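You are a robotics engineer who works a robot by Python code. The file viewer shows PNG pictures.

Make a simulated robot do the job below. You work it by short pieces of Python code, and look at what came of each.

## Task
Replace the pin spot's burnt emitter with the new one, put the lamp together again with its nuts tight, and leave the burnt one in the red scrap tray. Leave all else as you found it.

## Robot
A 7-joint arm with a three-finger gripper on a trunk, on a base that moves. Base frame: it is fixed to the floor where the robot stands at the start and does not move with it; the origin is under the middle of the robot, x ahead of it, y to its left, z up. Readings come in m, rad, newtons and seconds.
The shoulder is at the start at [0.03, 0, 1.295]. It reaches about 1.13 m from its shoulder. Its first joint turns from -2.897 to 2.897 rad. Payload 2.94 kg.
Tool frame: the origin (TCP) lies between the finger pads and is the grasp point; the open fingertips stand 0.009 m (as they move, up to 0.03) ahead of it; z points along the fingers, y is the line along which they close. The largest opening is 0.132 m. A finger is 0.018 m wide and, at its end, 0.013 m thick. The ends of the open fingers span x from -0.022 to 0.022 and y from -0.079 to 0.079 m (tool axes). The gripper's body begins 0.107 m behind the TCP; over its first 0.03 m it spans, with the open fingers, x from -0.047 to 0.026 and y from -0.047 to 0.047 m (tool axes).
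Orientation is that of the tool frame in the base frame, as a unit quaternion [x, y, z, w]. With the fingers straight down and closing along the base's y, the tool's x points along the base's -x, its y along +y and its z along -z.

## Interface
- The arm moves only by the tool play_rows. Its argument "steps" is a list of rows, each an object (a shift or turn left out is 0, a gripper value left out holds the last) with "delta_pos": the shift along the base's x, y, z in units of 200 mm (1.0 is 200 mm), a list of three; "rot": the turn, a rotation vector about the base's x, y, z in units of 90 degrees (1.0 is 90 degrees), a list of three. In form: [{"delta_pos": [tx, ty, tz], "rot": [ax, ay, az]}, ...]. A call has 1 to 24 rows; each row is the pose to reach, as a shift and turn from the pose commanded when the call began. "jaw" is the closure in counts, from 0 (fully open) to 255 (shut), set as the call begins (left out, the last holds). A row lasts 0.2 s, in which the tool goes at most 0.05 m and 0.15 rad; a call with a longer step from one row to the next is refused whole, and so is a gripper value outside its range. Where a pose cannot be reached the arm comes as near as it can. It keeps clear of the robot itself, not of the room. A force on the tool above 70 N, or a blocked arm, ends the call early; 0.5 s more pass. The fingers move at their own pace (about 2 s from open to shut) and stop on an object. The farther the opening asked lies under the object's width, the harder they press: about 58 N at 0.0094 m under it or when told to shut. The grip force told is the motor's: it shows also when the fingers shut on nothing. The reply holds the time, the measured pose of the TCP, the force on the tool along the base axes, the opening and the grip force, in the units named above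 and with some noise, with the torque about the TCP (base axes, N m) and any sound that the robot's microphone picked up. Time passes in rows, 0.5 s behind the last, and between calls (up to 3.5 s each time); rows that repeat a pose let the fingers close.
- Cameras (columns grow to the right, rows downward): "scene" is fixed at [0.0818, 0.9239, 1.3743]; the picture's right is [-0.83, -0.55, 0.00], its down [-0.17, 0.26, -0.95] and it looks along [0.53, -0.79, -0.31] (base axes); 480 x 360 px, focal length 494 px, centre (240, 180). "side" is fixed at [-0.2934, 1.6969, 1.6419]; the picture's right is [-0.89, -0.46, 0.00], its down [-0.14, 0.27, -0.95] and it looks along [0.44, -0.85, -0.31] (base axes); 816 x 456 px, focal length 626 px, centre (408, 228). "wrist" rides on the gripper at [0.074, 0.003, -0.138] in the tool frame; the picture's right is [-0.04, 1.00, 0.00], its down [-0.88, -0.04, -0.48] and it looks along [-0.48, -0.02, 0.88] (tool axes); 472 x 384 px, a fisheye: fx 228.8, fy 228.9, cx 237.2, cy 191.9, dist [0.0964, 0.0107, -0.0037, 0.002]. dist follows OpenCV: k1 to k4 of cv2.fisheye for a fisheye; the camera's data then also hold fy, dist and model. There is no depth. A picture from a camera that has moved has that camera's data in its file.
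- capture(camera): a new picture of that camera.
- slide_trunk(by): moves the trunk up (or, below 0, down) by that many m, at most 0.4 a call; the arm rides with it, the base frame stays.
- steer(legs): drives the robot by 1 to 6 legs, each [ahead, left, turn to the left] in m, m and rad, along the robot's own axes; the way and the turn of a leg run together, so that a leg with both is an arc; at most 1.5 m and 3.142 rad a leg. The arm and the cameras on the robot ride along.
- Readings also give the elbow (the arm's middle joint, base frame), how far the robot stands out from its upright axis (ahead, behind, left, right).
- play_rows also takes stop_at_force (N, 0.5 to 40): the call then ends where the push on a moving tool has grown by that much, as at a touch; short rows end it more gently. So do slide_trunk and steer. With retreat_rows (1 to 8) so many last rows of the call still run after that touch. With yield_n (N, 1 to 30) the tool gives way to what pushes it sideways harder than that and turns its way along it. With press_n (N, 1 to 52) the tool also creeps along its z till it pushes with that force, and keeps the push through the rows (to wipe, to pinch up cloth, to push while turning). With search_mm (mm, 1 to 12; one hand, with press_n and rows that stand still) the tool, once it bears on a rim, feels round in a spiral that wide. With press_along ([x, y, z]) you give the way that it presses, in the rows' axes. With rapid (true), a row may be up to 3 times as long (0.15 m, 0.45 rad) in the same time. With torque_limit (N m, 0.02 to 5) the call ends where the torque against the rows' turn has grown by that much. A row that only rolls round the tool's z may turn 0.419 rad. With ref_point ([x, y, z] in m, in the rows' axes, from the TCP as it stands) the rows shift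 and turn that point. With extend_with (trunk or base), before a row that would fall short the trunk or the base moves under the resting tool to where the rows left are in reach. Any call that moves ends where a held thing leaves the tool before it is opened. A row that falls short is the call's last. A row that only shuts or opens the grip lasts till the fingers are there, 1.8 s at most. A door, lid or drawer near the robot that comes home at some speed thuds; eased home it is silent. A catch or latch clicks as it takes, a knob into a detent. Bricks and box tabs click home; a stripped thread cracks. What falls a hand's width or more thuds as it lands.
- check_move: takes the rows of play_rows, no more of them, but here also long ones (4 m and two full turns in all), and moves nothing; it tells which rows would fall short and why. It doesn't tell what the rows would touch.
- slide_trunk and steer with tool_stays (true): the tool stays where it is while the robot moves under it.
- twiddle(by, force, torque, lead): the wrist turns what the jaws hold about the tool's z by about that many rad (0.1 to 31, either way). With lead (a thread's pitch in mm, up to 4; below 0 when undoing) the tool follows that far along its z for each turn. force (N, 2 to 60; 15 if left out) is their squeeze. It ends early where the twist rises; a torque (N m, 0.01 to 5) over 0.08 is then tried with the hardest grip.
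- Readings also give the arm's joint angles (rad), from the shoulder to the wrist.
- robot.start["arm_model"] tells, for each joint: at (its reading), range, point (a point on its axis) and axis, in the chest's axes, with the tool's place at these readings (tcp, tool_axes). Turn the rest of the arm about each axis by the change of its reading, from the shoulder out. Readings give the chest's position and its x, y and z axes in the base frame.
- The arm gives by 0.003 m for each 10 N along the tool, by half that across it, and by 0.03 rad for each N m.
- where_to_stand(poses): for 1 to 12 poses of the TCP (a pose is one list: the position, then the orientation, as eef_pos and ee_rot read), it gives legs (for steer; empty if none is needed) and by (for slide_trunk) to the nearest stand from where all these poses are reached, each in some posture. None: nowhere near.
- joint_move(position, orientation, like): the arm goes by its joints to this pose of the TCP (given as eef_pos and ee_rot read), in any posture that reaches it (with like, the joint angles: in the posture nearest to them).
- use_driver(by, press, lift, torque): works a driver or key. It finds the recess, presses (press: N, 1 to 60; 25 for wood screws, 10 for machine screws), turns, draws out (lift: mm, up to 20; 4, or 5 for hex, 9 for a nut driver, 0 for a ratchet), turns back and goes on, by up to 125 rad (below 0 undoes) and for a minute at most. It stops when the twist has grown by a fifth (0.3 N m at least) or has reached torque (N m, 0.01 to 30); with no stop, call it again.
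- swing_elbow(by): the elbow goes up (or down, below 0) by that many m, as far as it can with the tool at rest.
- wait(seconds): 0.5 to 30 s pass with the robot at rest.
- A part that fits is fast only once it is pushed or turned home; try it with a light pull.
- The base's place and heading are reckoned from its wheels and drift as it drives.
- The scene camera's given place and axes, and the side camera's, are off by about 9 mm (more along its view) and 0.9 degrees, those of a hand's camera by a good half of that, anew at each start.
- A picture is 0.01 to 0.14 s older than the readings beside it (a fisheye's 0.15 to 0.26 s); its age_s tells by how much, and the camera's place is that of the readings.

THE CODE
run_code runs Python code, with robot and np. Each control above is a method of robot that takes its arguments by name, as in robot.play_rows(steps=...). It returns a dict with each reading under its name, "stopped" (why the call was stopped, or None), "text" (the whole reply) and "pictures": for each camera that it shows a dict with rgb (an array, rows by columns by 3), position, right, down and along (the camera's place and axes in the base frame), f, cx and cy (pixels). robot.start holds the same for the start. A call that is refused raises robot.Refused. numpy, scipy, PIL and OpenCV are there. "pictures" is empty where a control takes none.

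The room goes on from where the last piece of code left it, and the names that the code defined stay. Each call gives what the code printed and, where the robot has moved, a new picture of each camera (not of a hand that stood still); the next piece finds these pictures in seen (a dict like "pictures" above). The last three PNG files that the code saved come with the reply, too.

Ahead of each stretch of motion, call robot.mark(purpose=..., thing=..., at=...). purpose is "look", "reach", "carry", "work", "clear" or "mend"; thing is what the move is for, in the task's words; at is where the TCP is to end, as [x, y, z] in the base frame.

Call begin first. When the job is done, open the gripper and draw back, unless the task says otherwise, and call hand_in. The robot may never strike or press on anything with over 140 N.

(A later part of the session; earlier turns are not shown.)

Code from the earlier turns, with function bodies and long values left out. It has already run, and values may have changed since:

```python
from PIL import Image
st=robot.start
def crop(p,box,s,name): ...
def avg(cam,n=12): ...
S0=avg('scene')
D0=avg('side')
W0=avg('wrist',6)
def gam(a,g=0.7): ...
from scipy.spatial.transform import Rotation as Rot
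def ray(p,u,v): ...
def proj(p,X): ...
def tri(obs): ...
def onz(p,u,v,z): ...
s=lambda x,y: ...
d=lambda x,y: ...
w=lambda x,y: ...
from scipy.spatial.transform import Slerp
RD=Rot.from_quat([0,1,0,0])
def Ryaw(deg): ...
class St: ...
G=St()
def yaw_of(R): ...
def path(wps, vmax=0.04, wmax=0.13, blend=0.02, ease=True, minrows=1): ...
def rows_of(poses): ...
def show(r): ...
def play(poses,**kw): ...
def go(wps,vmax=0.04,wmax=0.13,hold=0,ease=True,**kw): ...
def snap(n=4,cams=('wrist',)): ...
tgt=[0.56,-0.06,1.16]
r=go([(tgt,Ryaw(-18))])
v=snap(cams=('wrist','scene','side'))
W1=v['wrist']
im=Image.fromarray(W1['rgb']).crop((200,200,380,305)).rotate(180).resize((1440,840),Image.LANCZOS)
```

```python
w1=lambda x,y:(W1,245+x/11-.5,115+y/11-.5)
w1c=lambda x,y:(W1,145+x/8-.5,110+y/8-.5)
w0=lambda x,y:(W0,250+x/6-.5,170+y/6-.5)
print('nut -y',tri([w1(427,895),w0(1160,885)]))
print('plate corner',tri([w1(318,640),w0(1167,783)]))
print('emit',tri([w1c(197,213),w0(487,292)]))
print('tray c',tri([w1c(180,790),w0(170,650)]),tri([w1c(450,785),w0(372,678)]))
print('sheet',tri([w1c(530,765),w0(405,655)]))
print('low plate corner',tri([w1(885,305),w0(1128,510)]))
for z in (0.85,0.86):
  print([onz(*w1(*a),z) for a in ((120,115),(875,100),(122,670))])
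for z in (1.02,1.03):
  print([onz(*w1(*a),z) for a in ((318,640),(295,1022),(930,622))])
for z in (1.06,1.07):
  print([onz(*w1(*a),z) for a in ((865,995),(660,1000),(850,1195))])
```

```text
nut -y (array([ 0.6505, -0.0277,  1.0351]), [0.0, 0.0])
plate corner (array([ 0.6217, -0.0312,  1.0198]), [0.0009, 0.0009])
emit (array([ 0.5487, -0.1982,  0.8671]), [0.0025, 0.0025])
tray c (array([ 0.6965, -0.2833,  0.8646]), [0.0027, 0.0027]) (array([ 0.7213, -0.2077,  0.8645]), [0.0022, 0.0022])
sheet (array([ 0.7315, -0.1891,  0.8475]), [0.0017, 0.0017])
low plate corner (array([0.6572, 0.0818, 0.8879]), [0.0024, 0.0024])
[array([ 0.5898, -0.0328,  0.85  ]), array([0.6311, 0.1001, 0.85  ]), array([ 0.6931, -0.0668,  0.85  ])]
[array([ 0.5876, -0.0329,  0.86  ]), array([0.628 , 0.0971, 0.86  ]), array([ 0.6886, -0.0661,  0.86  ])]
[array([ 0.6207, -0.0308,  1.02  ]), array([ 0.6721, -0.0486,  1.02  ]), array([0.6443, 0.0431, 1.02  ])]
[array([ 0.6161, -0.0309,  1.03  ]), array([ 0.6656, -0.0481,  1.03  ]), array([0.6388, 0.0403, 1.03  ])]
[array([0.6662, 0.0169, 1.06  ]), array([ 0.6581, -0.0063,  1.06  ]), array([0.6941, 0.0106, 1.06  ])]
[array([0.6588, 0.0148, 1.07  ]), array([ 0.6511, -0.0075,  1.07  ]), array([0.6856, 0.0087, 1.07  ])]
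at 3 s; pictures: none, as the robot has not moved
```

```python
YAW=-107.3; RG=Ryaw(YAW)
tgt=[0.665,0.017,1.125]
robot.mark(purpose='reach',thing='green ring of the pin spot',at=tgt)
r=go([(tgt,RG)],wmax=0.145,jaw=90); print(r['joint angles'])
v=snap(cams=('wrist','scene','side')); crop(v['wrist'],(0,0,472,384),3,'a.png'); crop(gam(v['scene']['rgb']),(200,60,310,280),6,'b.png')
print({a:b for a,b in v['wrist'].items() if a!='rgb'})
```

```text
t 6.7 p [0.6656, 0.0187, 1.127] cmd [0.665 0.017 1.125] yaw -107.15 z [-0.0008  0.0044 -1.    ] F [0.4, 0.1, 0.4] T [0.01, 0.0, 0.02] gap 0.0861 gf 0.1 | stop: None
   joints allow a turn about the tool's z of [1.047, -4.887]
[-0.024, 0.405, 0.407, 1.429, 0.007, 0.895, 1.892]
view 2
{'position': array([0.691 , 0.0871, 1.2646]), 'right': array([ 0.9411, -0.3381, -0.0022]), 'down': array([-0.2971, -0.8302,  0.4717]), 'along': array([-0.1613, -0.4433, -0.8818]), 'f': 228.8, 'cx': 237.2, 'cy': 191.9, 'fy': 228.9, 'dist': array([ 0.0964,  0.0107, -0.0037,  0.002 ]), 'model': 'fisheye', 'age_s': 0.229}
at 7 s; pictures: scene, wrist, side, a.png, b.png
```

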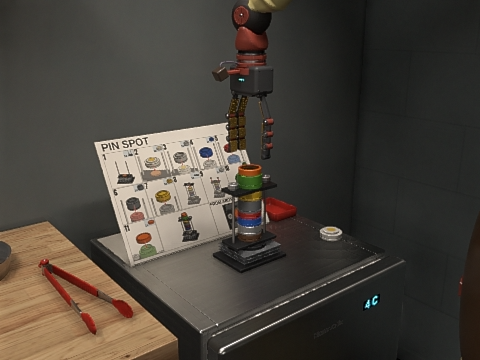

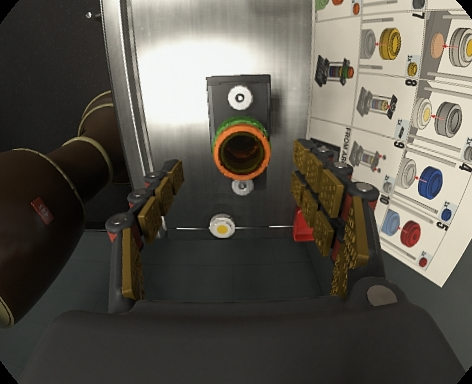

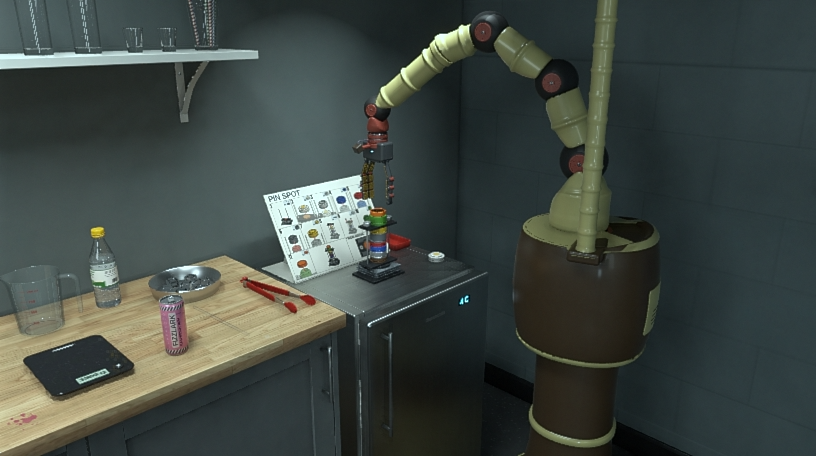

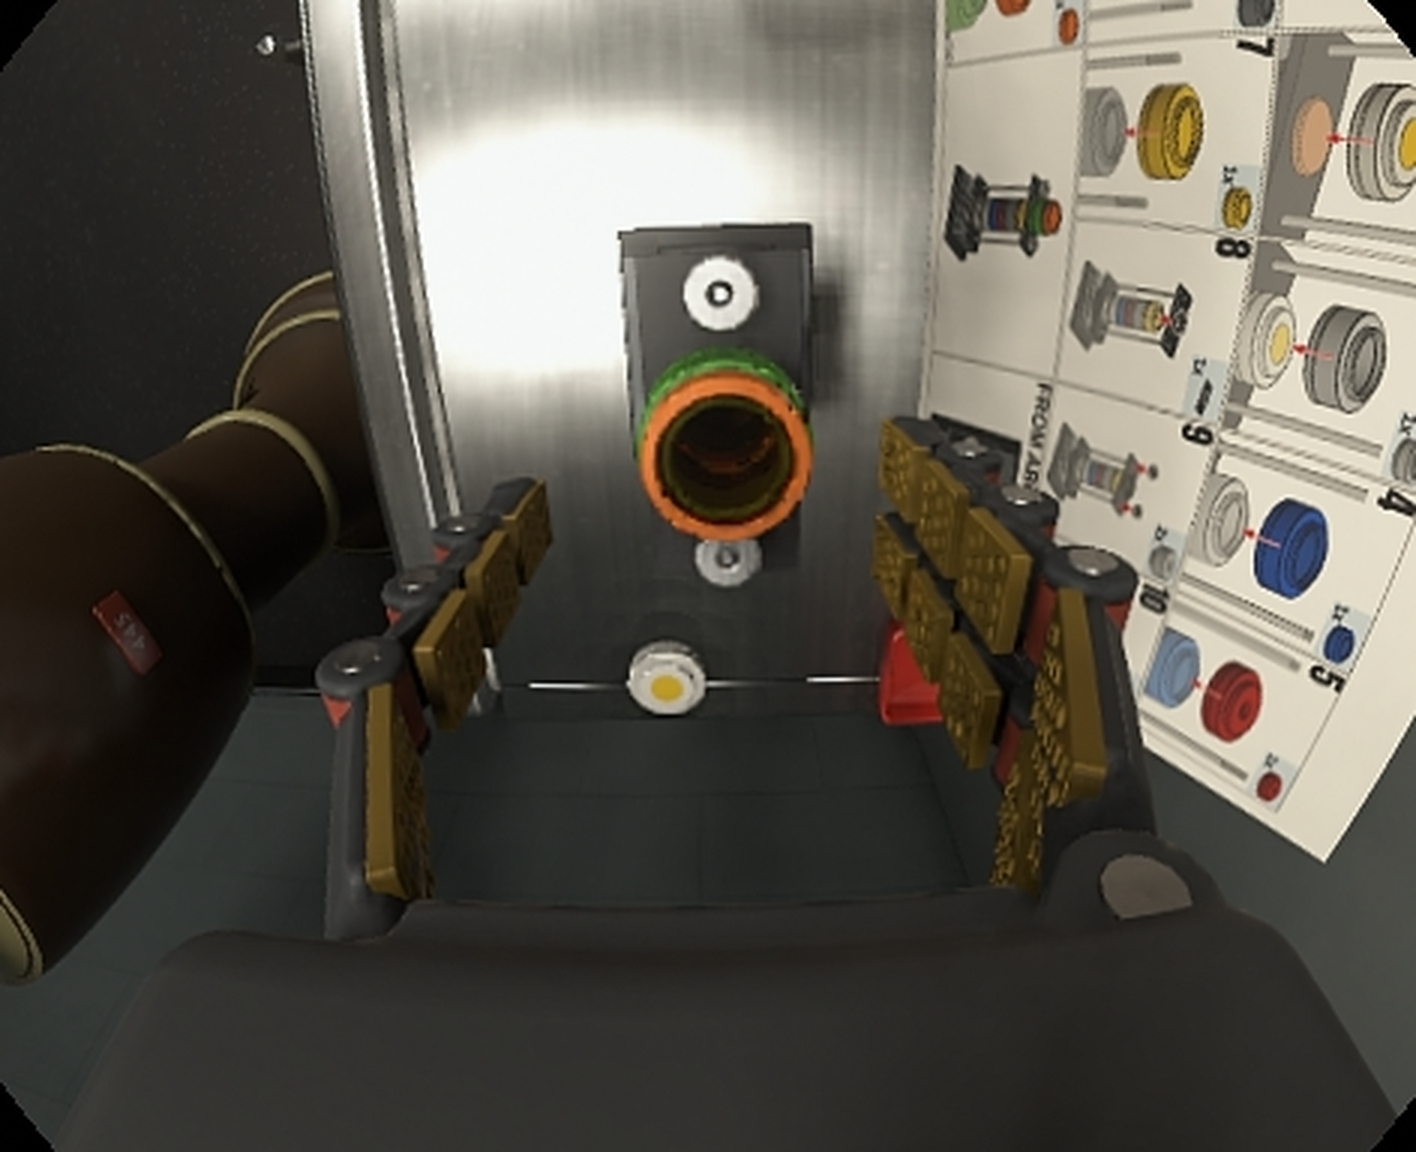

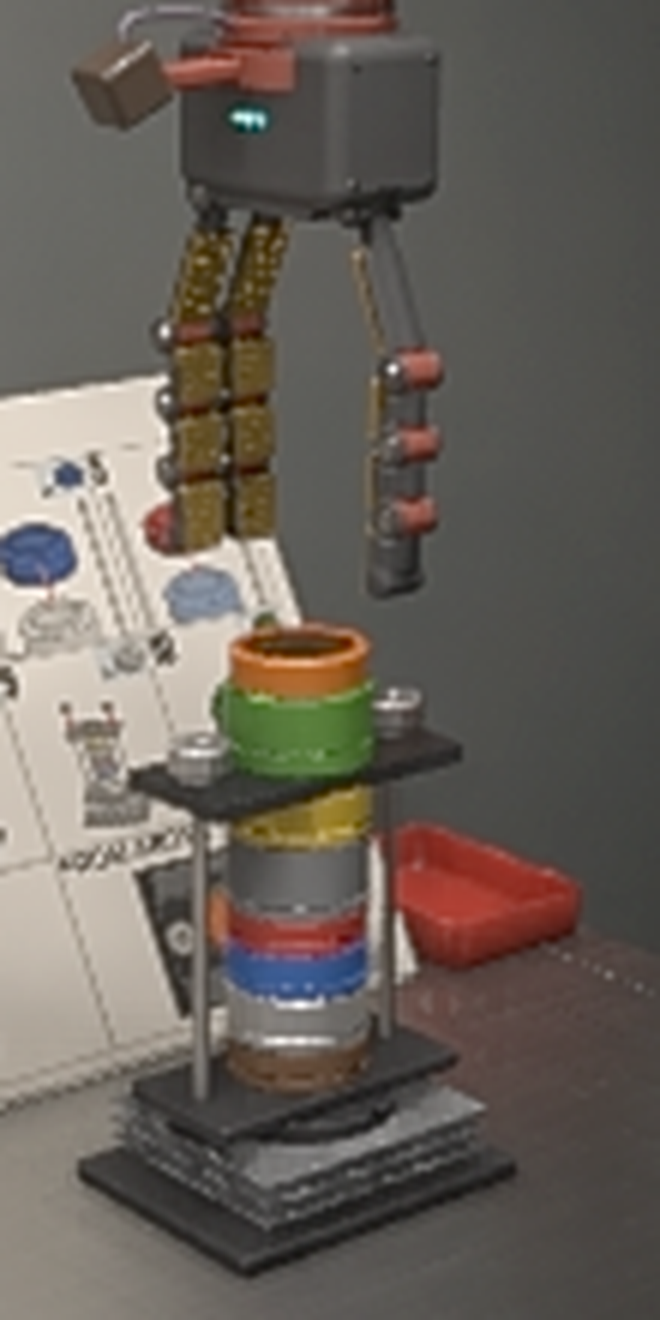

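```python
for v in G.views:
    R=Rot.from_quat(v['r']['ee_rot']); W=v['wrist']
    print(R.inv().apply(W['position']-np.array(v['r']['eef_pos'])),R.inv().apply(W['along']),R.inv().apply(W['right']), v['r']['ee_rot'])
    R=v['cmd'][1]
    print('   cmd',R.inv().apply(W['position']-v['cmd'][0]),R.inv().apply(W['along']),R.inv().apply(W['right']))
W2=G.views[2]['wrist']
from PIL import ImageDraw
def zoom(p,box,s,name,g=1.0,pts=None,lines=None,grid=10):
    a=p['rgb'] if isinstance(p,dict) else p
    im=Image.fromarray(gam(a,g) if g!=1 else a).crop(box); im=im.resize((im.width*s,im.height*s),Image.BICUBIC)
    dr=ImageDraw.Draw(im)
    f=lambda q:((q[0]+.5-box[0])*s,(q[1]+.5-box[1])*s)
    if grid:
        for x in range(-(-box[0]//grid)*grid,box[2],grid):
            X=f((x,0))[0]; dr.line([(X,0),(X,8)],fill=(0,255,255)); dr.text((X+2,8),str(x),fill=(0,255,255))
        for y in range(-(-box[1]//grid)*grid,box[3],grid):
            Y=f((0,y))[1]; dr.line([(0,Y),(8,Y)],fill=(0,255,255)); dr.text((10,Y-5),str(y),fill=(0,255,255))
    for q in (pts if pts is not None else []):
        X,Y=f(q); dr.ellipse([X-2,Y-2,X+2,Y+2],fill=(255,0,255))
    for L in (lines or []):
        dr.line([f(q) for q in L],fill=(255,0,255),width=1)
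    im.save(name); return im
zoom(W2,(195,65,285,245),7,'a.png',0.8)
zoom(W2,(100,125,390,310),5,'b.png',0.7)
zoom(W1,(40,130,460,310),3,'c.png',0.7)
```

```text
[ 0.071   0.0041 -0.1374] [-0.4742 -0.0206  0.8802] [-0.0445  0.999  -0.0006] [0.0, 1.0, 0.0, 0.0]
   cmd [ 0.071   0.0041 -0.1374] [-0.4742 -0.0206  0.8802] [-0.0445  0.999  -0.0006]
[ 0.073   0.003  -0.1372] [-0.4729 -0.0181  0.881 ] [-0.0437  0.999  -0.003 ] [0.154, 0.988, -0.002, 0.0]
   cmd [ 0.0737  0.0034 -0.1381] [-0.4735 -0.0192  0.8806] [-0.0388  0.9992  0.0009]
[ 0.0734  0.0038 -0.1373] [-0.4747 -0.0216  0.88  ] [-0.0455  0.999  -0.    ] [0.805, 0.594, 0.001, -0.002]
   cmd [ 0.0747  0.004  -0.1396] [-0.4712 -0.0222  0.8818] [-0.0429  0.9991  0.0022]
at 7 s; pictures: a.png, b.png, c.png
```

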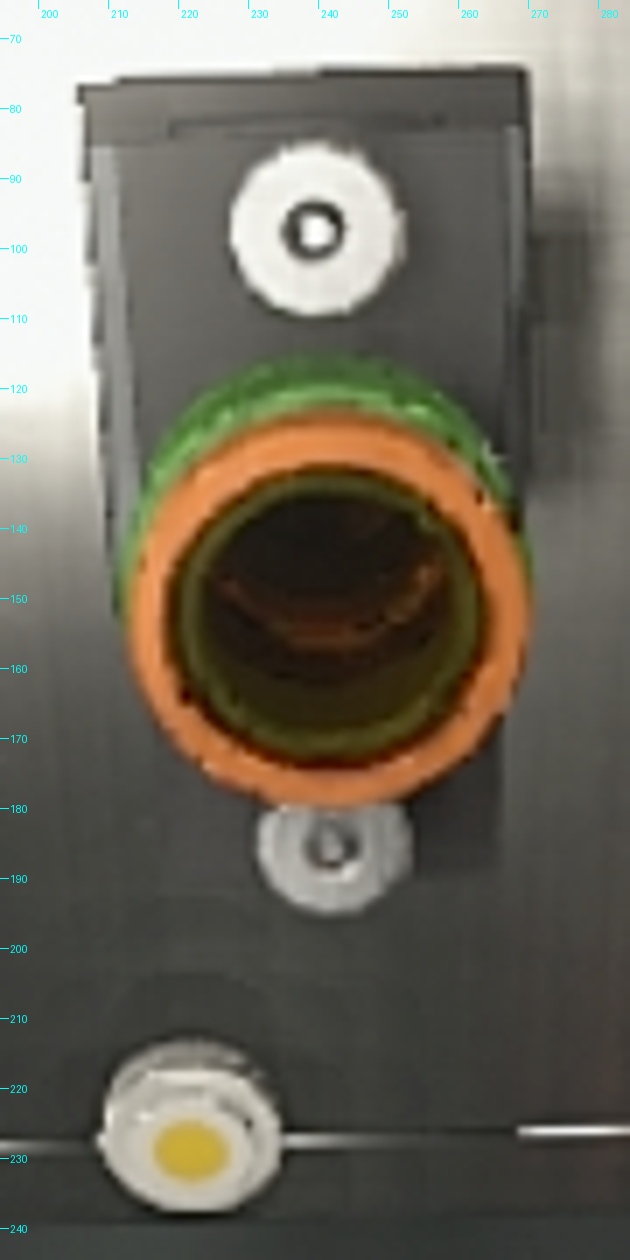

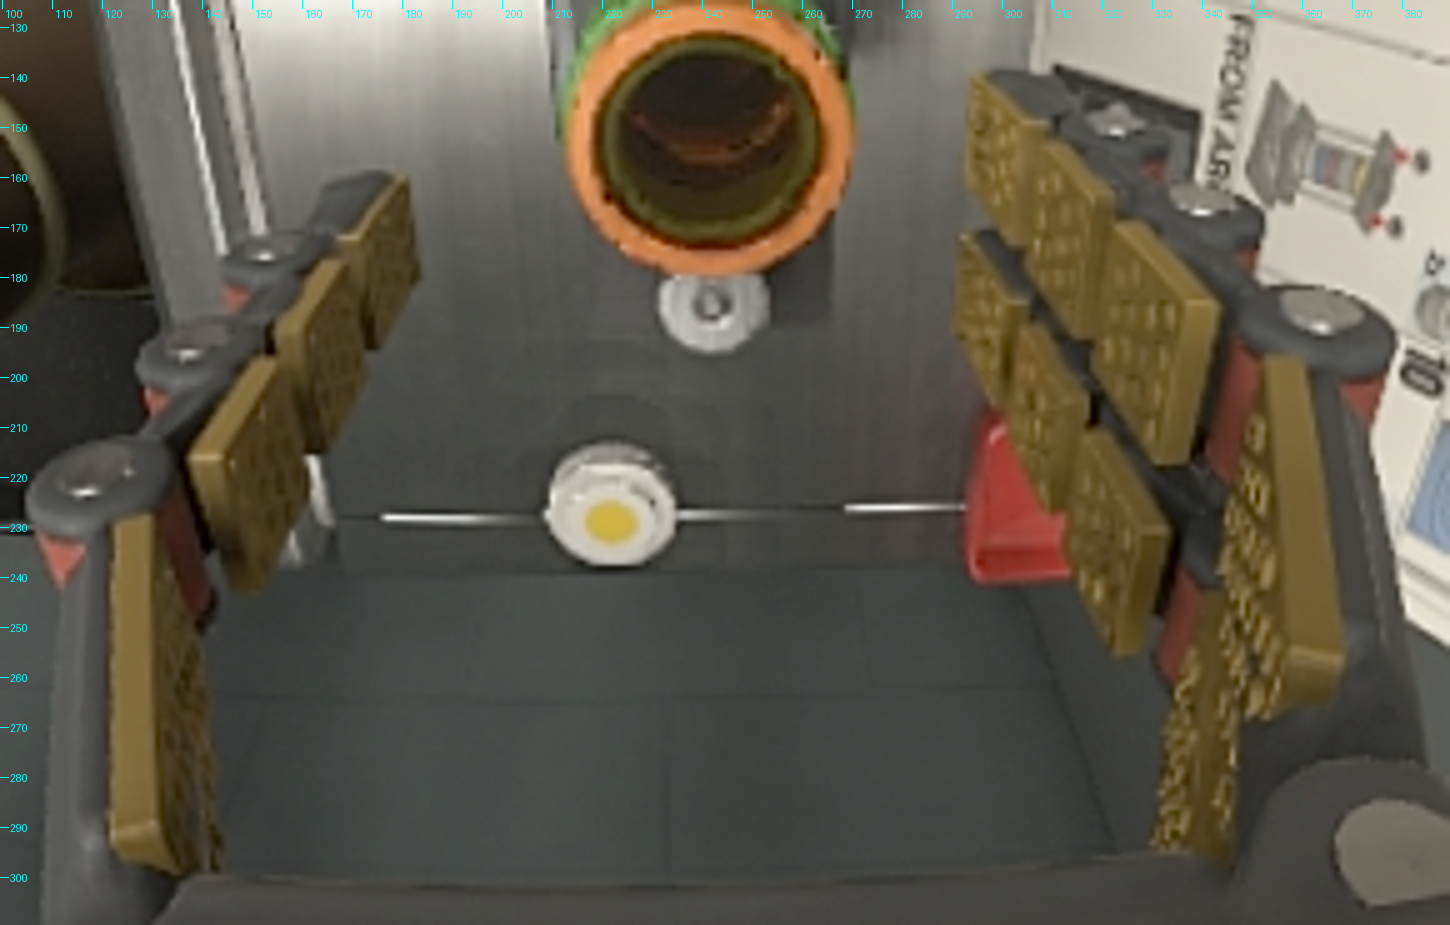

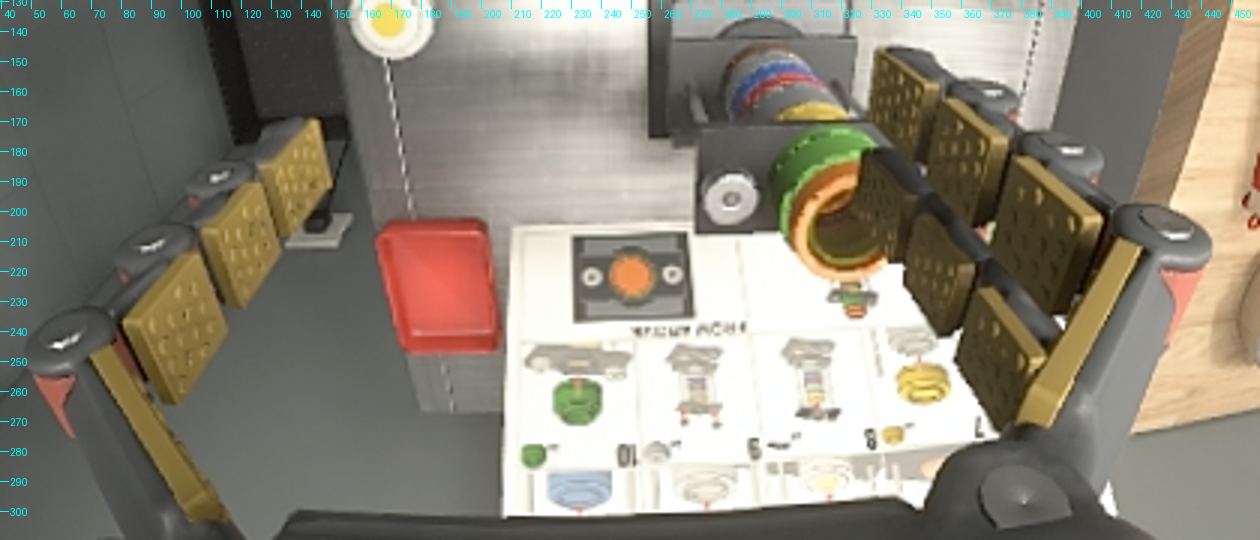

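```python
zoom(W0,(65,160,165,275),10,'a.png',0.55)
zoom(W0,(315,135,425,285),8,'b.png',0.55)
zoom(W2,(280,130,355,265),9,'c.png',0.7)
```

```text
at 7 s; pictures: a.png, b.png, c.png
```

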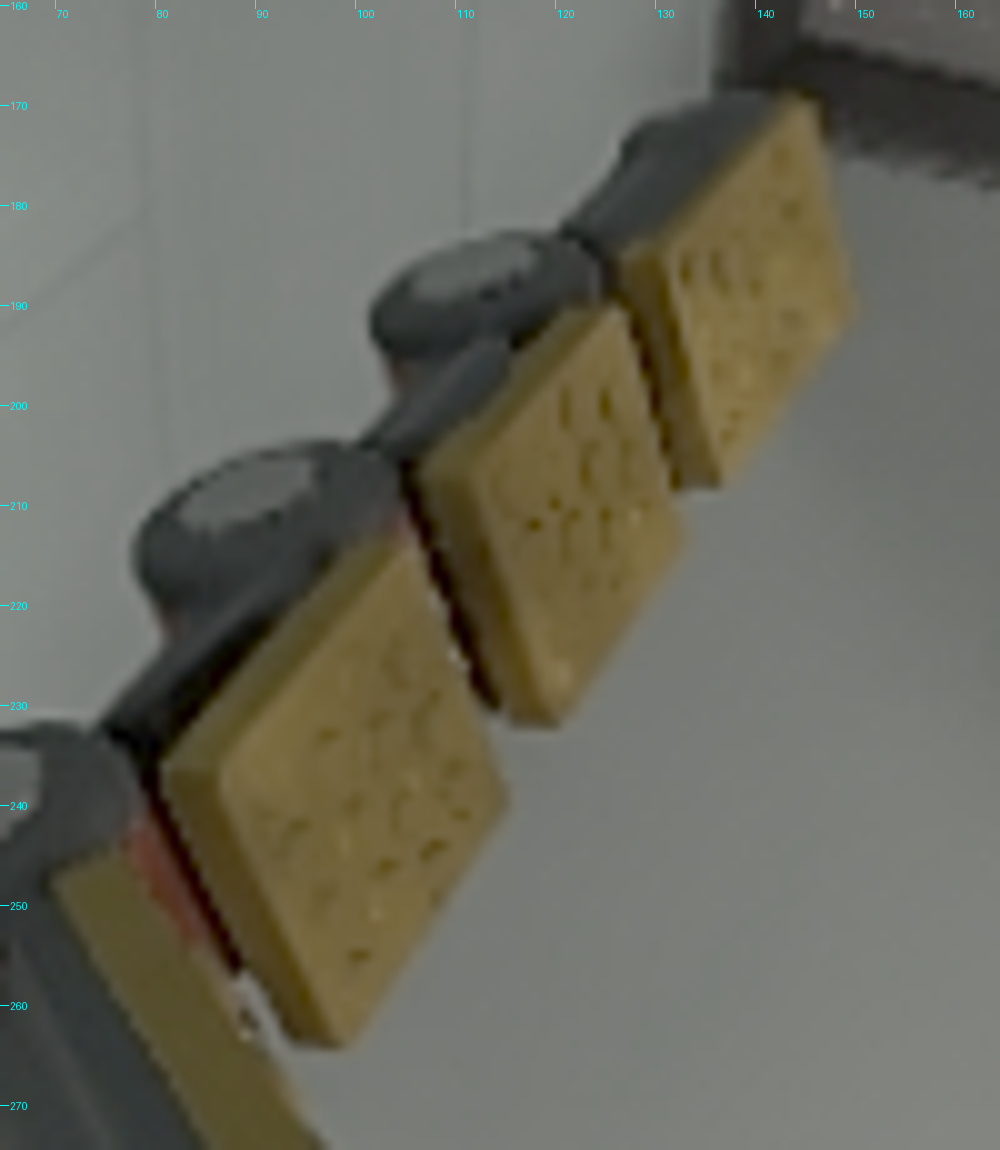

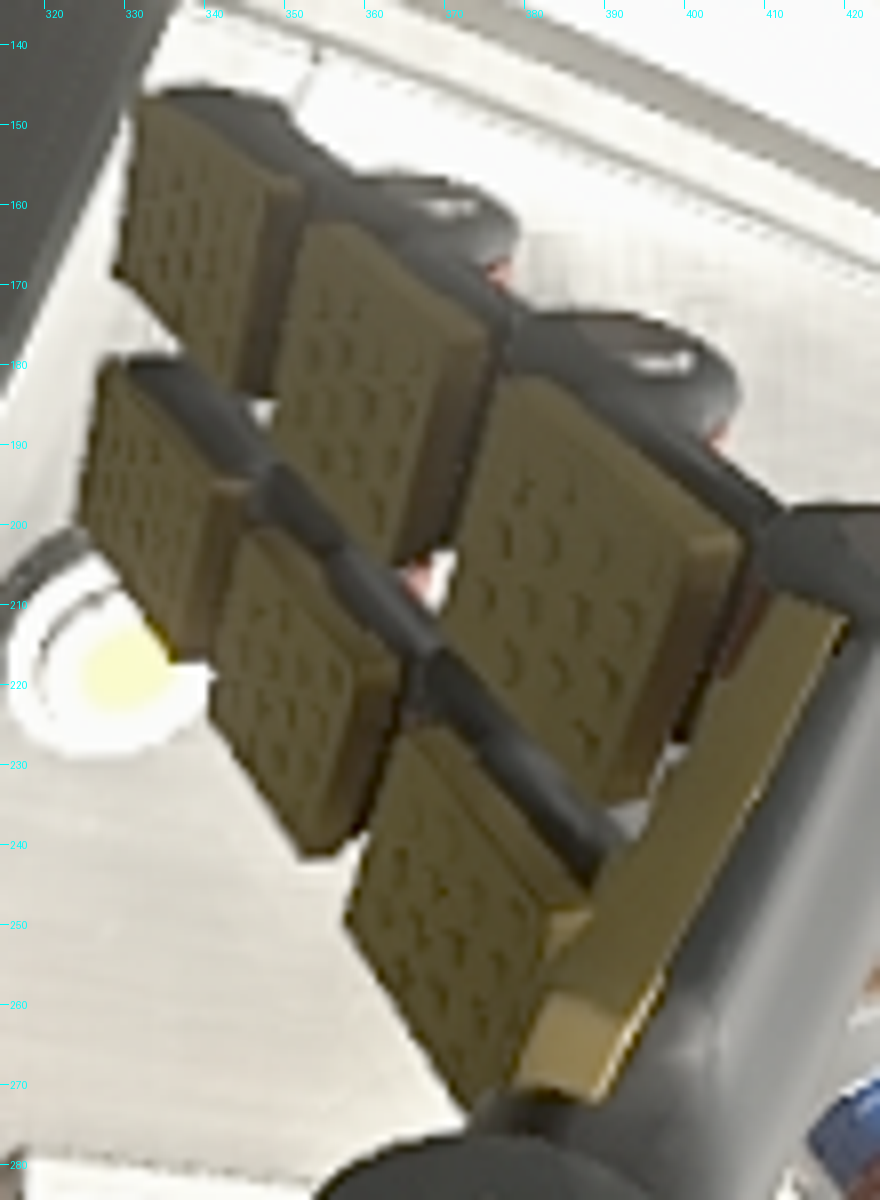

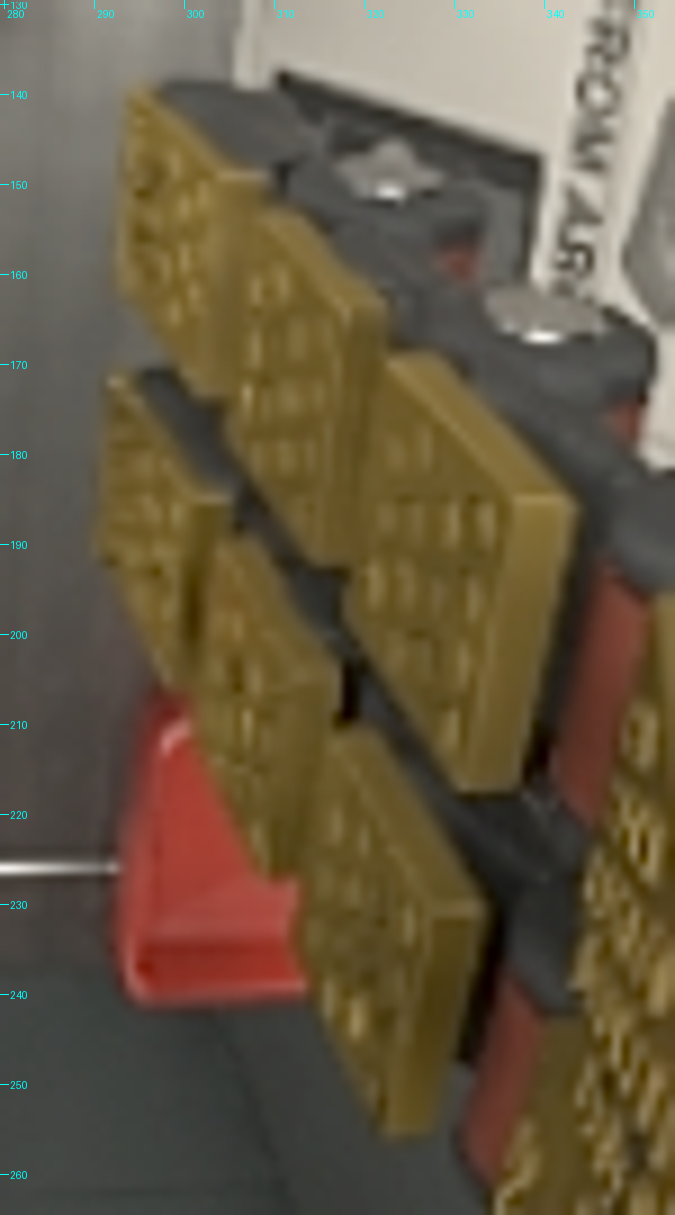

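```python
zoom(W2,(305,0,472,295),4,'a.png',1.0)
zoom(W1,(200,195,380,305),8,'b.png',1.6)
zoom(S0,(88,115,265,272),7,'c.png',1.0)
```

```text
at 7 s; pictures: a.png, b.png, c.png
```

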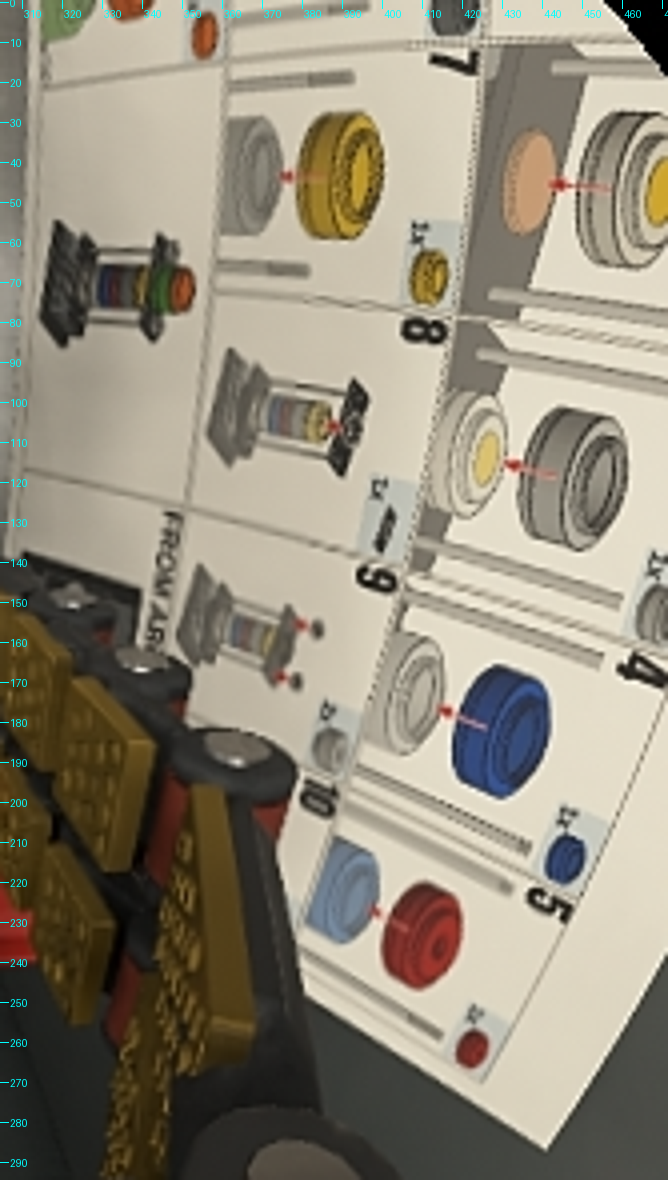

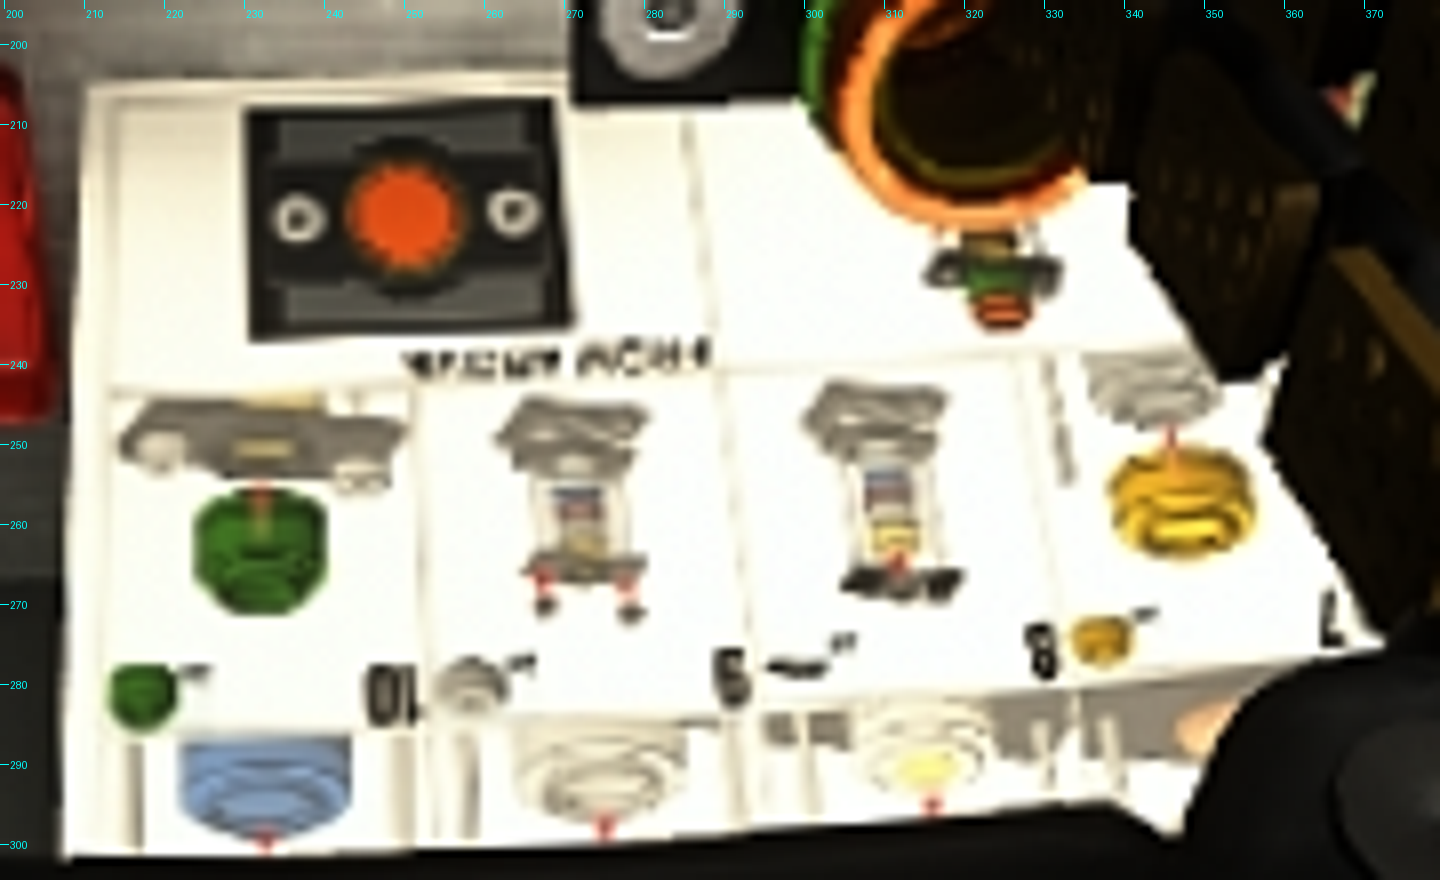

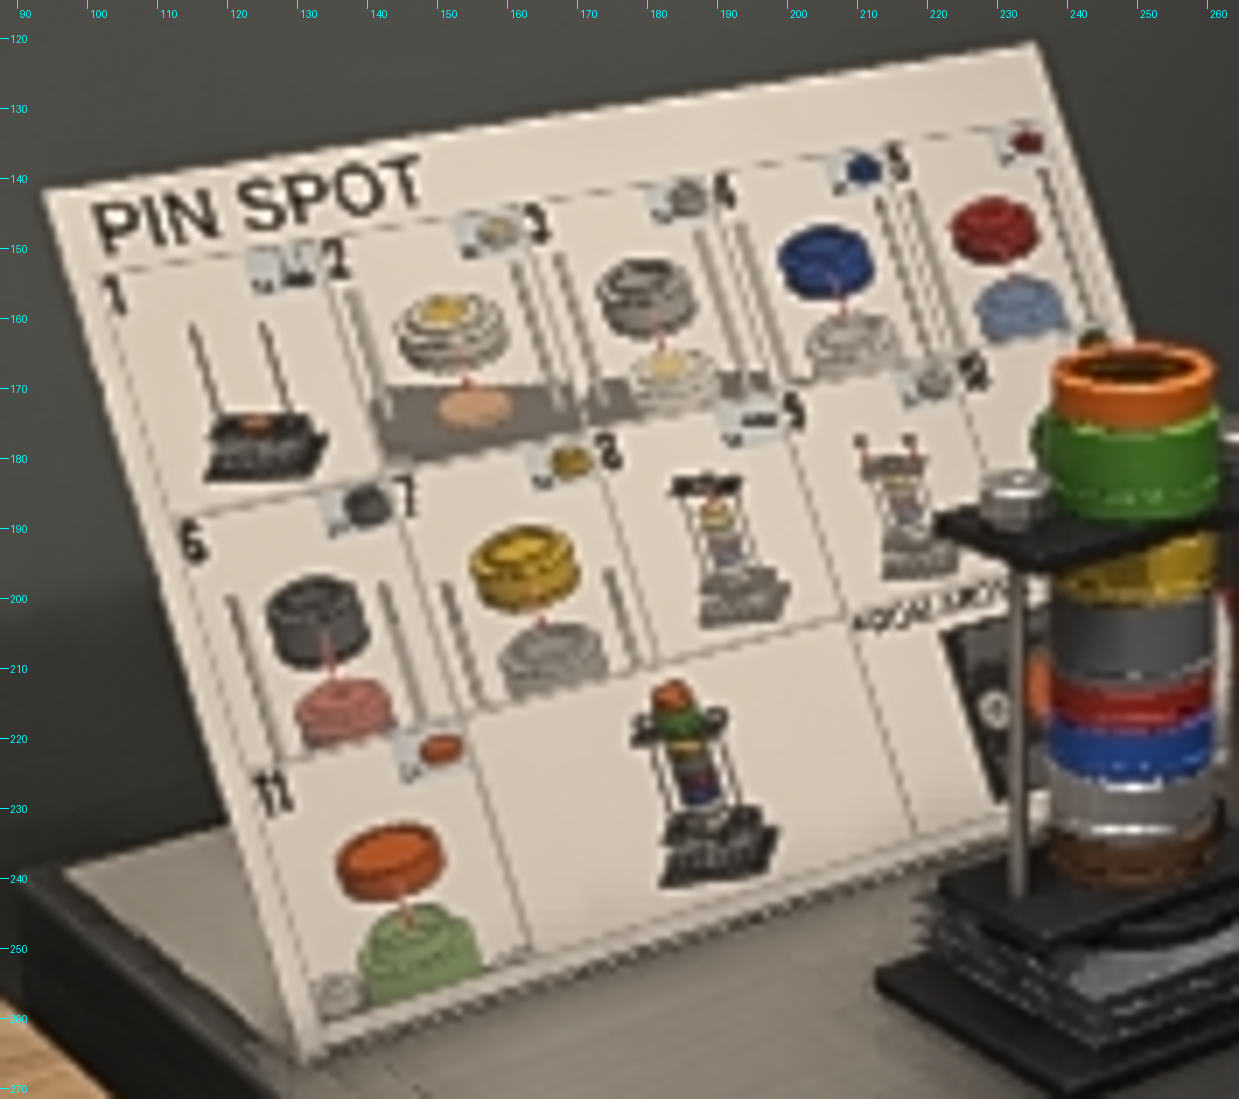

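```python
from scipy.optimize import least_squares
def zp(box,s): return lambda x,y:(box[0]+x/s-.5,box[1]+y/s-.5)
def adj(p,x):
    # x: shift (cam axes), rotvec (cam axes)
    M=np.stack([p['right'],p['down'],p['along']],1); M=Rot.from_matrix(M).as_matrix()
    q={k:v for k,v in p.items() if k!='all'}; q['position']=np.array(p['position'])+M@x[:3]
    M=M@Rot.from_rotvec(x[3:6]).as_matrix(); q['right'],q['down'],q['along']=M.T; return q
CT=dict(W2); CT.pop('rgb'); CT.update(position=np.array([0.0735,0.0035,-0.1377]),along=np.array([-0.474,-0.020,0.8803]),right=np.array([-0.0445,0.999,-0.001])); CT['down']=np.cross(CT['along'],CT['right'])
a=zp((65,160),10); b=zp((315,135),8); c=zp((280,130),9); e=zp((100,125),5)
# (view, finger, edge index, side(+1 near), uv)
FP=[(0,'L',0,1,a(817,100)),(0,'L',0,-1,a(857,312)),(0,'L',1,1,a(660,255)),(0,'L',1,-1,a(722,488)),(0,'L',2,1,a(622,305)),(0,'L',2,-1,a(688,540)),(0,'L',3,1,a(468,472)),(0,'L',3,-1,a(562,728)),(0,'L',4,1,a(408,545)),(0,'L',4,-1,a(510,800)),(0,'L',5,1,a(215,772)),(0,'L',5,-1,a(350,1048)),
(0,'N',0,1,b(135,97)),(0,'N',0,-1,b(112,272)),(0,'N',1,1,b(272,185)),(0,'N',1,-1,b(232,398)),(0,'N',2,1,b(308,222)),(0,'N',3,1,b(455,335)),(0,'N',3,-1,b(395,570)),(0,'N',4,1,b(497,378)),(0,'N',5,1,b(688,540)),(0,'N',5,-1,b(605,805)),
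(0,'F',0,1,b(100,357)),(0,'F',0,-1,b(76,522)),(0,'F',1,1,b(215,480)),(0,'F',1,-1,b(175,662)),(0,'F',2,1,b(243,528)),(0,'F',2,-1,b(208,712)),(0,'F',3,1,b(360,662)),(0,'F',3,-1,b(305,858)),(0,'F',4,1,b(405,728)),(0,'F',4,-1,b(343,918)),(0,'F',5,1,b(548,915)),
(1,'N',0,1,c(126,88)),(1,'N',0,-1,c(116,285)),(1,'N',1,1,c(220,175)),(1,'N',1,-1,c(200,400)),(1,'N',2,1,c(250,212)),(1,'N',3,1,c(355,310)),(1,'N',3,-1,c(322,570)),(1,'N',4,1,c(388,355)),(1,'N',5,1,c(520,495)),(1,'N',5,-1,c(462,792)),(1,'F',0,1,c(108,375)),(1,'F',0,-1,c(92,555)),(1,'F',1,1,c(195,497)),(1,'F',4,1,c(328,728)),(1,'F',5,1,c(437,905)),(1,'F',5,-1,c(392,1135)),
(1,'L',0,1,e(408,178)),(1,'L',0,-1,e(421,272)),(1,'L',5,1,e(220,462)),(1,'L',5,-1,e(256,592)),(1,'L',2,1,e(343,258)),(1,'L',4,1,e(274,360))]
gaps=[0.1322,0.0861]
def fres(cam,f):
    # f: ztip0, ztip1, 5 edges, w, c, dgap
    ed=np.r_[0,f[2:7]]; X=[];U=[]
    for vi,fi,k,sd,uv in FP:
        X.append([{'L':0,'N':f[8],'F':-f[8]}[fi]+sd*f[7],(-1 if fi=='L' else 1)*(gaps[vi]/2+f[9]),f[vi]-ed[k]]);U.append(uv)
    return (proj(cam,X)-np.array(U)).ravel()/0.5
f0=np.array([0.009,0.024,0.022,0.027,0.047,0.052,0.072,0.009,0.013,0])
def res(x): return np.r_[fres(adj(CT,x[:6]),x[6:]),x[:3]/0.003,x[3:6]/0.005,(x[6]-0.009)/0.001,x[15]/0.0003]
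o=least_squares(res,np.r_[np.zeros(6),f0],x_scale=0.001); print(o.x[:6],o.x[6:],np.std(o.fun)); C=np.linalg.inv(o.jac.T@o.jac); print(np.sqrt(np.diag(C)))
print(adj(CT,o.x[:6])['position'])
```

```text
[-0.0023  0.0094  0.0002  0.0179  0.0115 -0.0057] [0.0095 0.0261 0.0266 0.0336 0.0539 0.0606 0.08   0.0086 0.0128 0.0015] 1.5061324528166253
[0.0003 0.0005 0.001  0.0018 0.0019 0.0007 0.001  0.001  0.0003 0.0003 0.0004 0.0004 0.0004 0.0001 0.0001 0.0002]
[ 0.0653  0.0008 -0.142 ]
at 7 s; pictures: none, as the robot has not moved
```

```python
z2a=zp((305,0),4); z1b=zp((200,195),8); zs=zp((88,115),7); z2=zp((195,65),7)
z1=zp((245,115),11); z1c=zp((145,110),8); z0=zp((250,170),6); zs2=zp((205,155),10); zd=zp((345,200),13); zs3=zp((85,110),5); zd3=zp((255,165),7)
f3=zp((0,0),3)
OBS={ # name: {view key: uv}
'nutR':{0:z0(1160,885),1:z1(427,895),2:z2(332,847),'s':zs2(606,210),'d':zd(574,212)},
'nutL':{2:z2(314,230),'s':zs2(283,288),'d':zd(285,290)},
'emit':{0:z0(487,292),1:z1c(197,213),2:z2(191,1151),'s':zs3(1232,598),'d':zd3(1270,623)},
'yel_s':{1:z1b(1101,639),2:z2a(429,277),'s':zs(570,461),'d':zd3(432,399)},
'yel_b':{1:z1b(1182,501),2:z2a(340,176),'s':zs(525,568),'d':zd3(405,477)},
'nut9':{1:z1b(470,684),2:z2a(329,750),'s':zs(932,381)},
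'n9a':{1:z1b(632,613),2:z2a(317,629)},
'n9b':{1:z1b(545,606),2:z2a(296,682)},
'd8':{1:z1b(1042,652),2:z2a(424,331),'s':zs(609,452)},
'd9':{1:z1b(731,677),2:z2a(377,580),'s':zs(793,413)},
'y3':{1:z1b(925,768),2:z2a(486,459),'s':zs(668,367)},
'or':{1:z1b(1000,312),2:z2a(183,289),'s':zs(672,695)},
'fa':{1:z1b(553,98),2:z2a(22,551),'s':zs(996,803)},
'fb':{1:z1b(577,327),2:z2a(142,590),'s':zs(940,634),'d':zd(138,517)},
'blue_b':{2:z2a(501,731),'s':zs(826,262),'d':zd3(603,243)},
'red_b':{2:z2a(422,935),'s':zs(995,230),'d':zd3(723,214)},
'red_s':{2:z2a(472,1049),'s':zs(1027,142),'d':zd3(745,145)},
'shTR':{2:z2a(547,1150),'s':zs(1037,40),'d':zd3(748,64)},
'shTL':{'s':zs(40,190),'d':zd3(55,211)},
'shBR':{0:z0(405,655),1:z1b(86,87)},
'plate_nr':{0:z0(1167,783),1:z1(318,640),'s':zs2(720,290),'d':zd(676,285)},
'plate_fr':{1:z1(295,1022),2:z2(503,878)},
'baseNL':{1:z1(872,103),2:z2(78,87),'s':zs2(358,1158),'d':zd(385,1068)},
'baseFL':{2:z2(528,68),'s':zs2(82,988),'d':zd(95,960)},
'baseNR':{1:z1(122,117),'s':zs2(812,988),'d':zd(778,930)},
'handle':{1:f3(1167,54),2:f3(266,44)},
}
def BA(OBS,usef=True,verbose=True):
    names=list(OBS); vk=sorted({k for o in OBS.values() for k in o if isinstance(k,int)})
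    base=lambda k:{'s':S0,'d':D0}[k] if isinstance(k,str) else G.views[k]['wrist']
    X0=[tri([(base(k),*uv) for k,uv in OBS[n].items()])[0] for n in names]
    nv=len(vk); i0=18+6*nv; i1=i0+10
    def cams(x):
        cm={'s':adj(S0,x[6:12]),'d':adj(D0,x[12:18])}
        for j,k in enumerate(vk): cm[k]=adj(base(k),x[:6]+x[18+6*j:24+6*j])
        return cm
    def res(x):
        cm=cams(x); X=x[i1:].reshape(-1,3); out=[]
        for k in cm:
            idx=[i for i,n in enumerate(names) if k in OBS[n]]
            if idx: out.append((proj(cm[k],X[idx])-np.array([OBS[names[i]][k] for i in idx])).ravel()/0.35)
        f=x[i0:i1]
        out.append(fres(adj(CT,x[:6]),f)*(0.35 if usef else 1e-3))
        out+= [x[:3]/0.003,x[3:6]/0.005,x[6:9]/0.007,x[9:12]/0.01,x[12:15]/0.007,x[15:18]/0.01,(x[18:i0].reshape(-1,6)/np.array([.0005]*3+[.0015]*3)).ravel(),[(f[0]-0.009)/0.001,f[9]/0.001]]
        return np.concatenate(out)
    o=least_squares(res,np.r_[np.zeros(i0),f0,np.ravel(X0)],x_scale=0.001,loss='soft_l1',f_scale=2)
    x=o.x; sd=np.sqrt(np.diag(np.linalg.inv(o.jac.T@o.jac))); cm=cams(x); X=x[i1:].reshape(-1,3)
    if verbose:
        print('wrist',x[:6],sd[:6]);print('scene',x[6:12]);print('side',x[12:18]);print('jit',x[18:i0].reshape(-1,6));print('f',x[i0:i1],np.std(o.fun))
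        for i,n in enumerate(names): print(n,X[i],sd[i1+3*i:i1+3*i+3],{k:np.round(proj(cm[k],X[i])[0]-uv,1).tolist() for k,uv in OBS[n].items()})
    return x,cm,dict(zip(names,X))
xb,cm,PT=BA(OBS)
xb2,cm2,PT2=BA(OBS,False,False); print(xb2[:6],PT2['nutR'],PT2['nutL'])
```

```text
wrist [-0.0019  0.0067  0.0014  0.      0.0097 -0.0038] [0.0003 0.0006 0.0015 0.002  0.0018 0.0015]
scene [ 0.0016 -0.0049  0.0057  0.006  -0.008   0.0009]
side [-0.0004  0.0028 -0.0011 -0.0039  0.0078 -0.0012]
jit [[-0.0001 -0.0001  0.0001  0.001  -0.0003  0.0015]
 [ 0.0003  0.      0.0003 -0.0012  0.0012 -0.0008]
 [-0.0002  0.0002 -0.0002 -0.0013 -0.0005 -0.0001]]
f [0.0091 0.0254 0.0257 0.0325 0.0524 0.059  0.0781 0.0087 0.0128 0.0013] 0.6037008010101641
nutR [ 0.6548 -0.028   1.0397] [0.0006 0.0007 0.0016] {0: [-0.3, 0.5], 1: [0.1, -0.6], 2: [-0.0, 0.2], 's': [-0.1, 0.0], 'd': [-0.5, -0.0]}
nutL [0.6832 0.0622 1.04  ] [0.0006 0.0007 0.0017] {2: [0.1, -0.1], 's': [0.1, -0.0], 'd': [0.3, -0.0]}
emit [ 0.5559 -0.1969  0.8684] [0.0008 0.0008 0.0018] {0: [0.2, -0.8], 1: [0.1, 0.3], 2: [0.3, 0.3], 's': [-0.2, -0.2], 'd': [0.1, 0.1]}
yel_s [0.897  0.0369 1.0026] [0.0012 0.0009 0.0018] {1: [0.2, 0.1], 2: [-0.0, 0.1], 's': [0.0, 0.1], 'd': [-0.0, 0.1]}
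yel_b [0.8901 0.0706 0.9733] [0.0011 0.001  0.0019] {1: [0.2, 0.2], 2: [-0.1, 0.1], 's': [-0.1, -0.0], 'd': [0.1, 0.2]}
nut9 [ 0.8477 -0.1173  1.0022] [0.0012 0.0012 0.002 ] {1: [0.2, 0.1], 2: [0.1, 0.0], 's': [0.4, 0.3]}
n9a [ 0.8526 -0.0757  0.9882] [0.0014 0.0011 0.0022] {1: [0.0, -0.0], 2: [0.0, 0.0]}
n9b [ 0.8444 -0.0957  0.9856] [0.0014 0.0011 0.0022] {1: [0.0, -0.1], 2: [0.1, 0.1]}
d8 [0.8928 0.021  1.0031] [0.0013 0.0009 0.0019] {1: [0.0, -0.3], 2: [0.1, 0.1], 's': [-0.1, -0.1]}
d9 [ 0.8688 -0.0565  1.0025] [0.0012 0.001  0.0019] {1: [-0.1, -0.2], 2: [0.1, -0.2], 's': [0.2, -0.2]}
y3 [ 0.8955 -0.0164  1.0255] [0.0013 0.001  0.0019] {1: [-0.0, -0.1], 2: [0.0, -0.0], 's': [-0.0, -0.1]}
or [0.8503 0.0409 0.9239] [0.0011 0.001  0.002 ] {1: [0.3, -0.0], 2: [0.0, 0.3], 's': [-0.1, 0.1]}
fa [ 0.7805 -0.0607  0.8624] [0.001  0.0011 0.0021] {1: [0.1, 0.2], 2: [-0.1, 0.1], 's': [-0.0, 0.1]}
fb [ 0.8134 -0.0713  0.9205] [0.001 0.001 0.002] {1: [-0.3, -0.3], 2: [-0.0, -0.1], 's': [-0.0, -0.1], 'd': [-0.4, -0.3]}
blue_b [ 0.8833 -0.0965  1.05  ] [0.0016 0.0016 0.0021] {2: [0.0, -0.0], 's': [-0.0, -0.0], 'd': [0.0, 0.0]}
red_b [ 0.8585 -0.173   1.0501] [0.0017 0.0024 0.0023] {2: [0.0, 0.0], 's': [-0.1, 0.0], 'd': [0.2, -0.0]}
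red_s [ 0.8662 -0.2087  1.0783] [0.0022 0.0033 0.0025] {2: [0.1, -0.1], 's': [0.3, 0.0], 'd': [0.2, -0.1]}
shTR [ 0.8769 -0.2297  1.1155] [0.0032 0.0049 0.0027] {2: [-0.0, 0.1], 's': [-0.1, 0.0], 'd': [0.0, 0.1]}
shTL [1.0086 0.1695 1.114 ] [0.0065 0.0062 0.0028] {'s': [0.0, -0.1], 'd': [-0.0, 0.1]}
shBR [ 0.7378 -0.1873  0.851 ] [0.0015 0.001  0.0022] {0: [0.0, -0.0], 1: [-0.0, 0.0]}
plate_nr [ 0.6262 -0.0317  1.0243] [0.0007 0.0007 0.0016] {0: [-0.1, 0.0], 1: [-0.0, -0.2], 's': [-0.1, 0.0], 'd': [-0.1, -0.2]}
plate_fr [ 0.6783 -0.0497  1.0249] [0.0007 0.0008 0.0018] {1: [-0.3, 0.7], 2: [-0.5, -0.4]}
baseNL [0.6379 0.0991 0.855 ] [0.0008 0.001  0.0018] {1: [0.1, 0.4], 2: [-0.1, -0.2], 's': [0.5, -0.1], 'd': [0.0, 0.4]}
baseFL [0.7417 0.0668 0.8548] [0.0009 0.0011 0.0019] {2: [-0.2, 0.2], 's': [-0.4, 0.1], 'd': [-0.1, -0.2]}
baseNR [ 0.5972 -0.0327  0.8537] [0.0009 0.001  0.0019] {1: [0.0, 0.0], 's': [0.0, 0.1], 'd': [-0.0, -0.1]}
handle [0.4648 0.3123 0.8098] [0.0014 0.0022 0.0031] {1: [-0.2, 0.1], 2: [-0.1, -0.1]}
[-0.0013  0.0057  0.002  -0.0026  0.0083 -0.0016] [ 0.6552 -0.0281  1.0391] [0.6838 0.0621 1.0394]
at 7 s; pictures: none, as the robot has not moved
```

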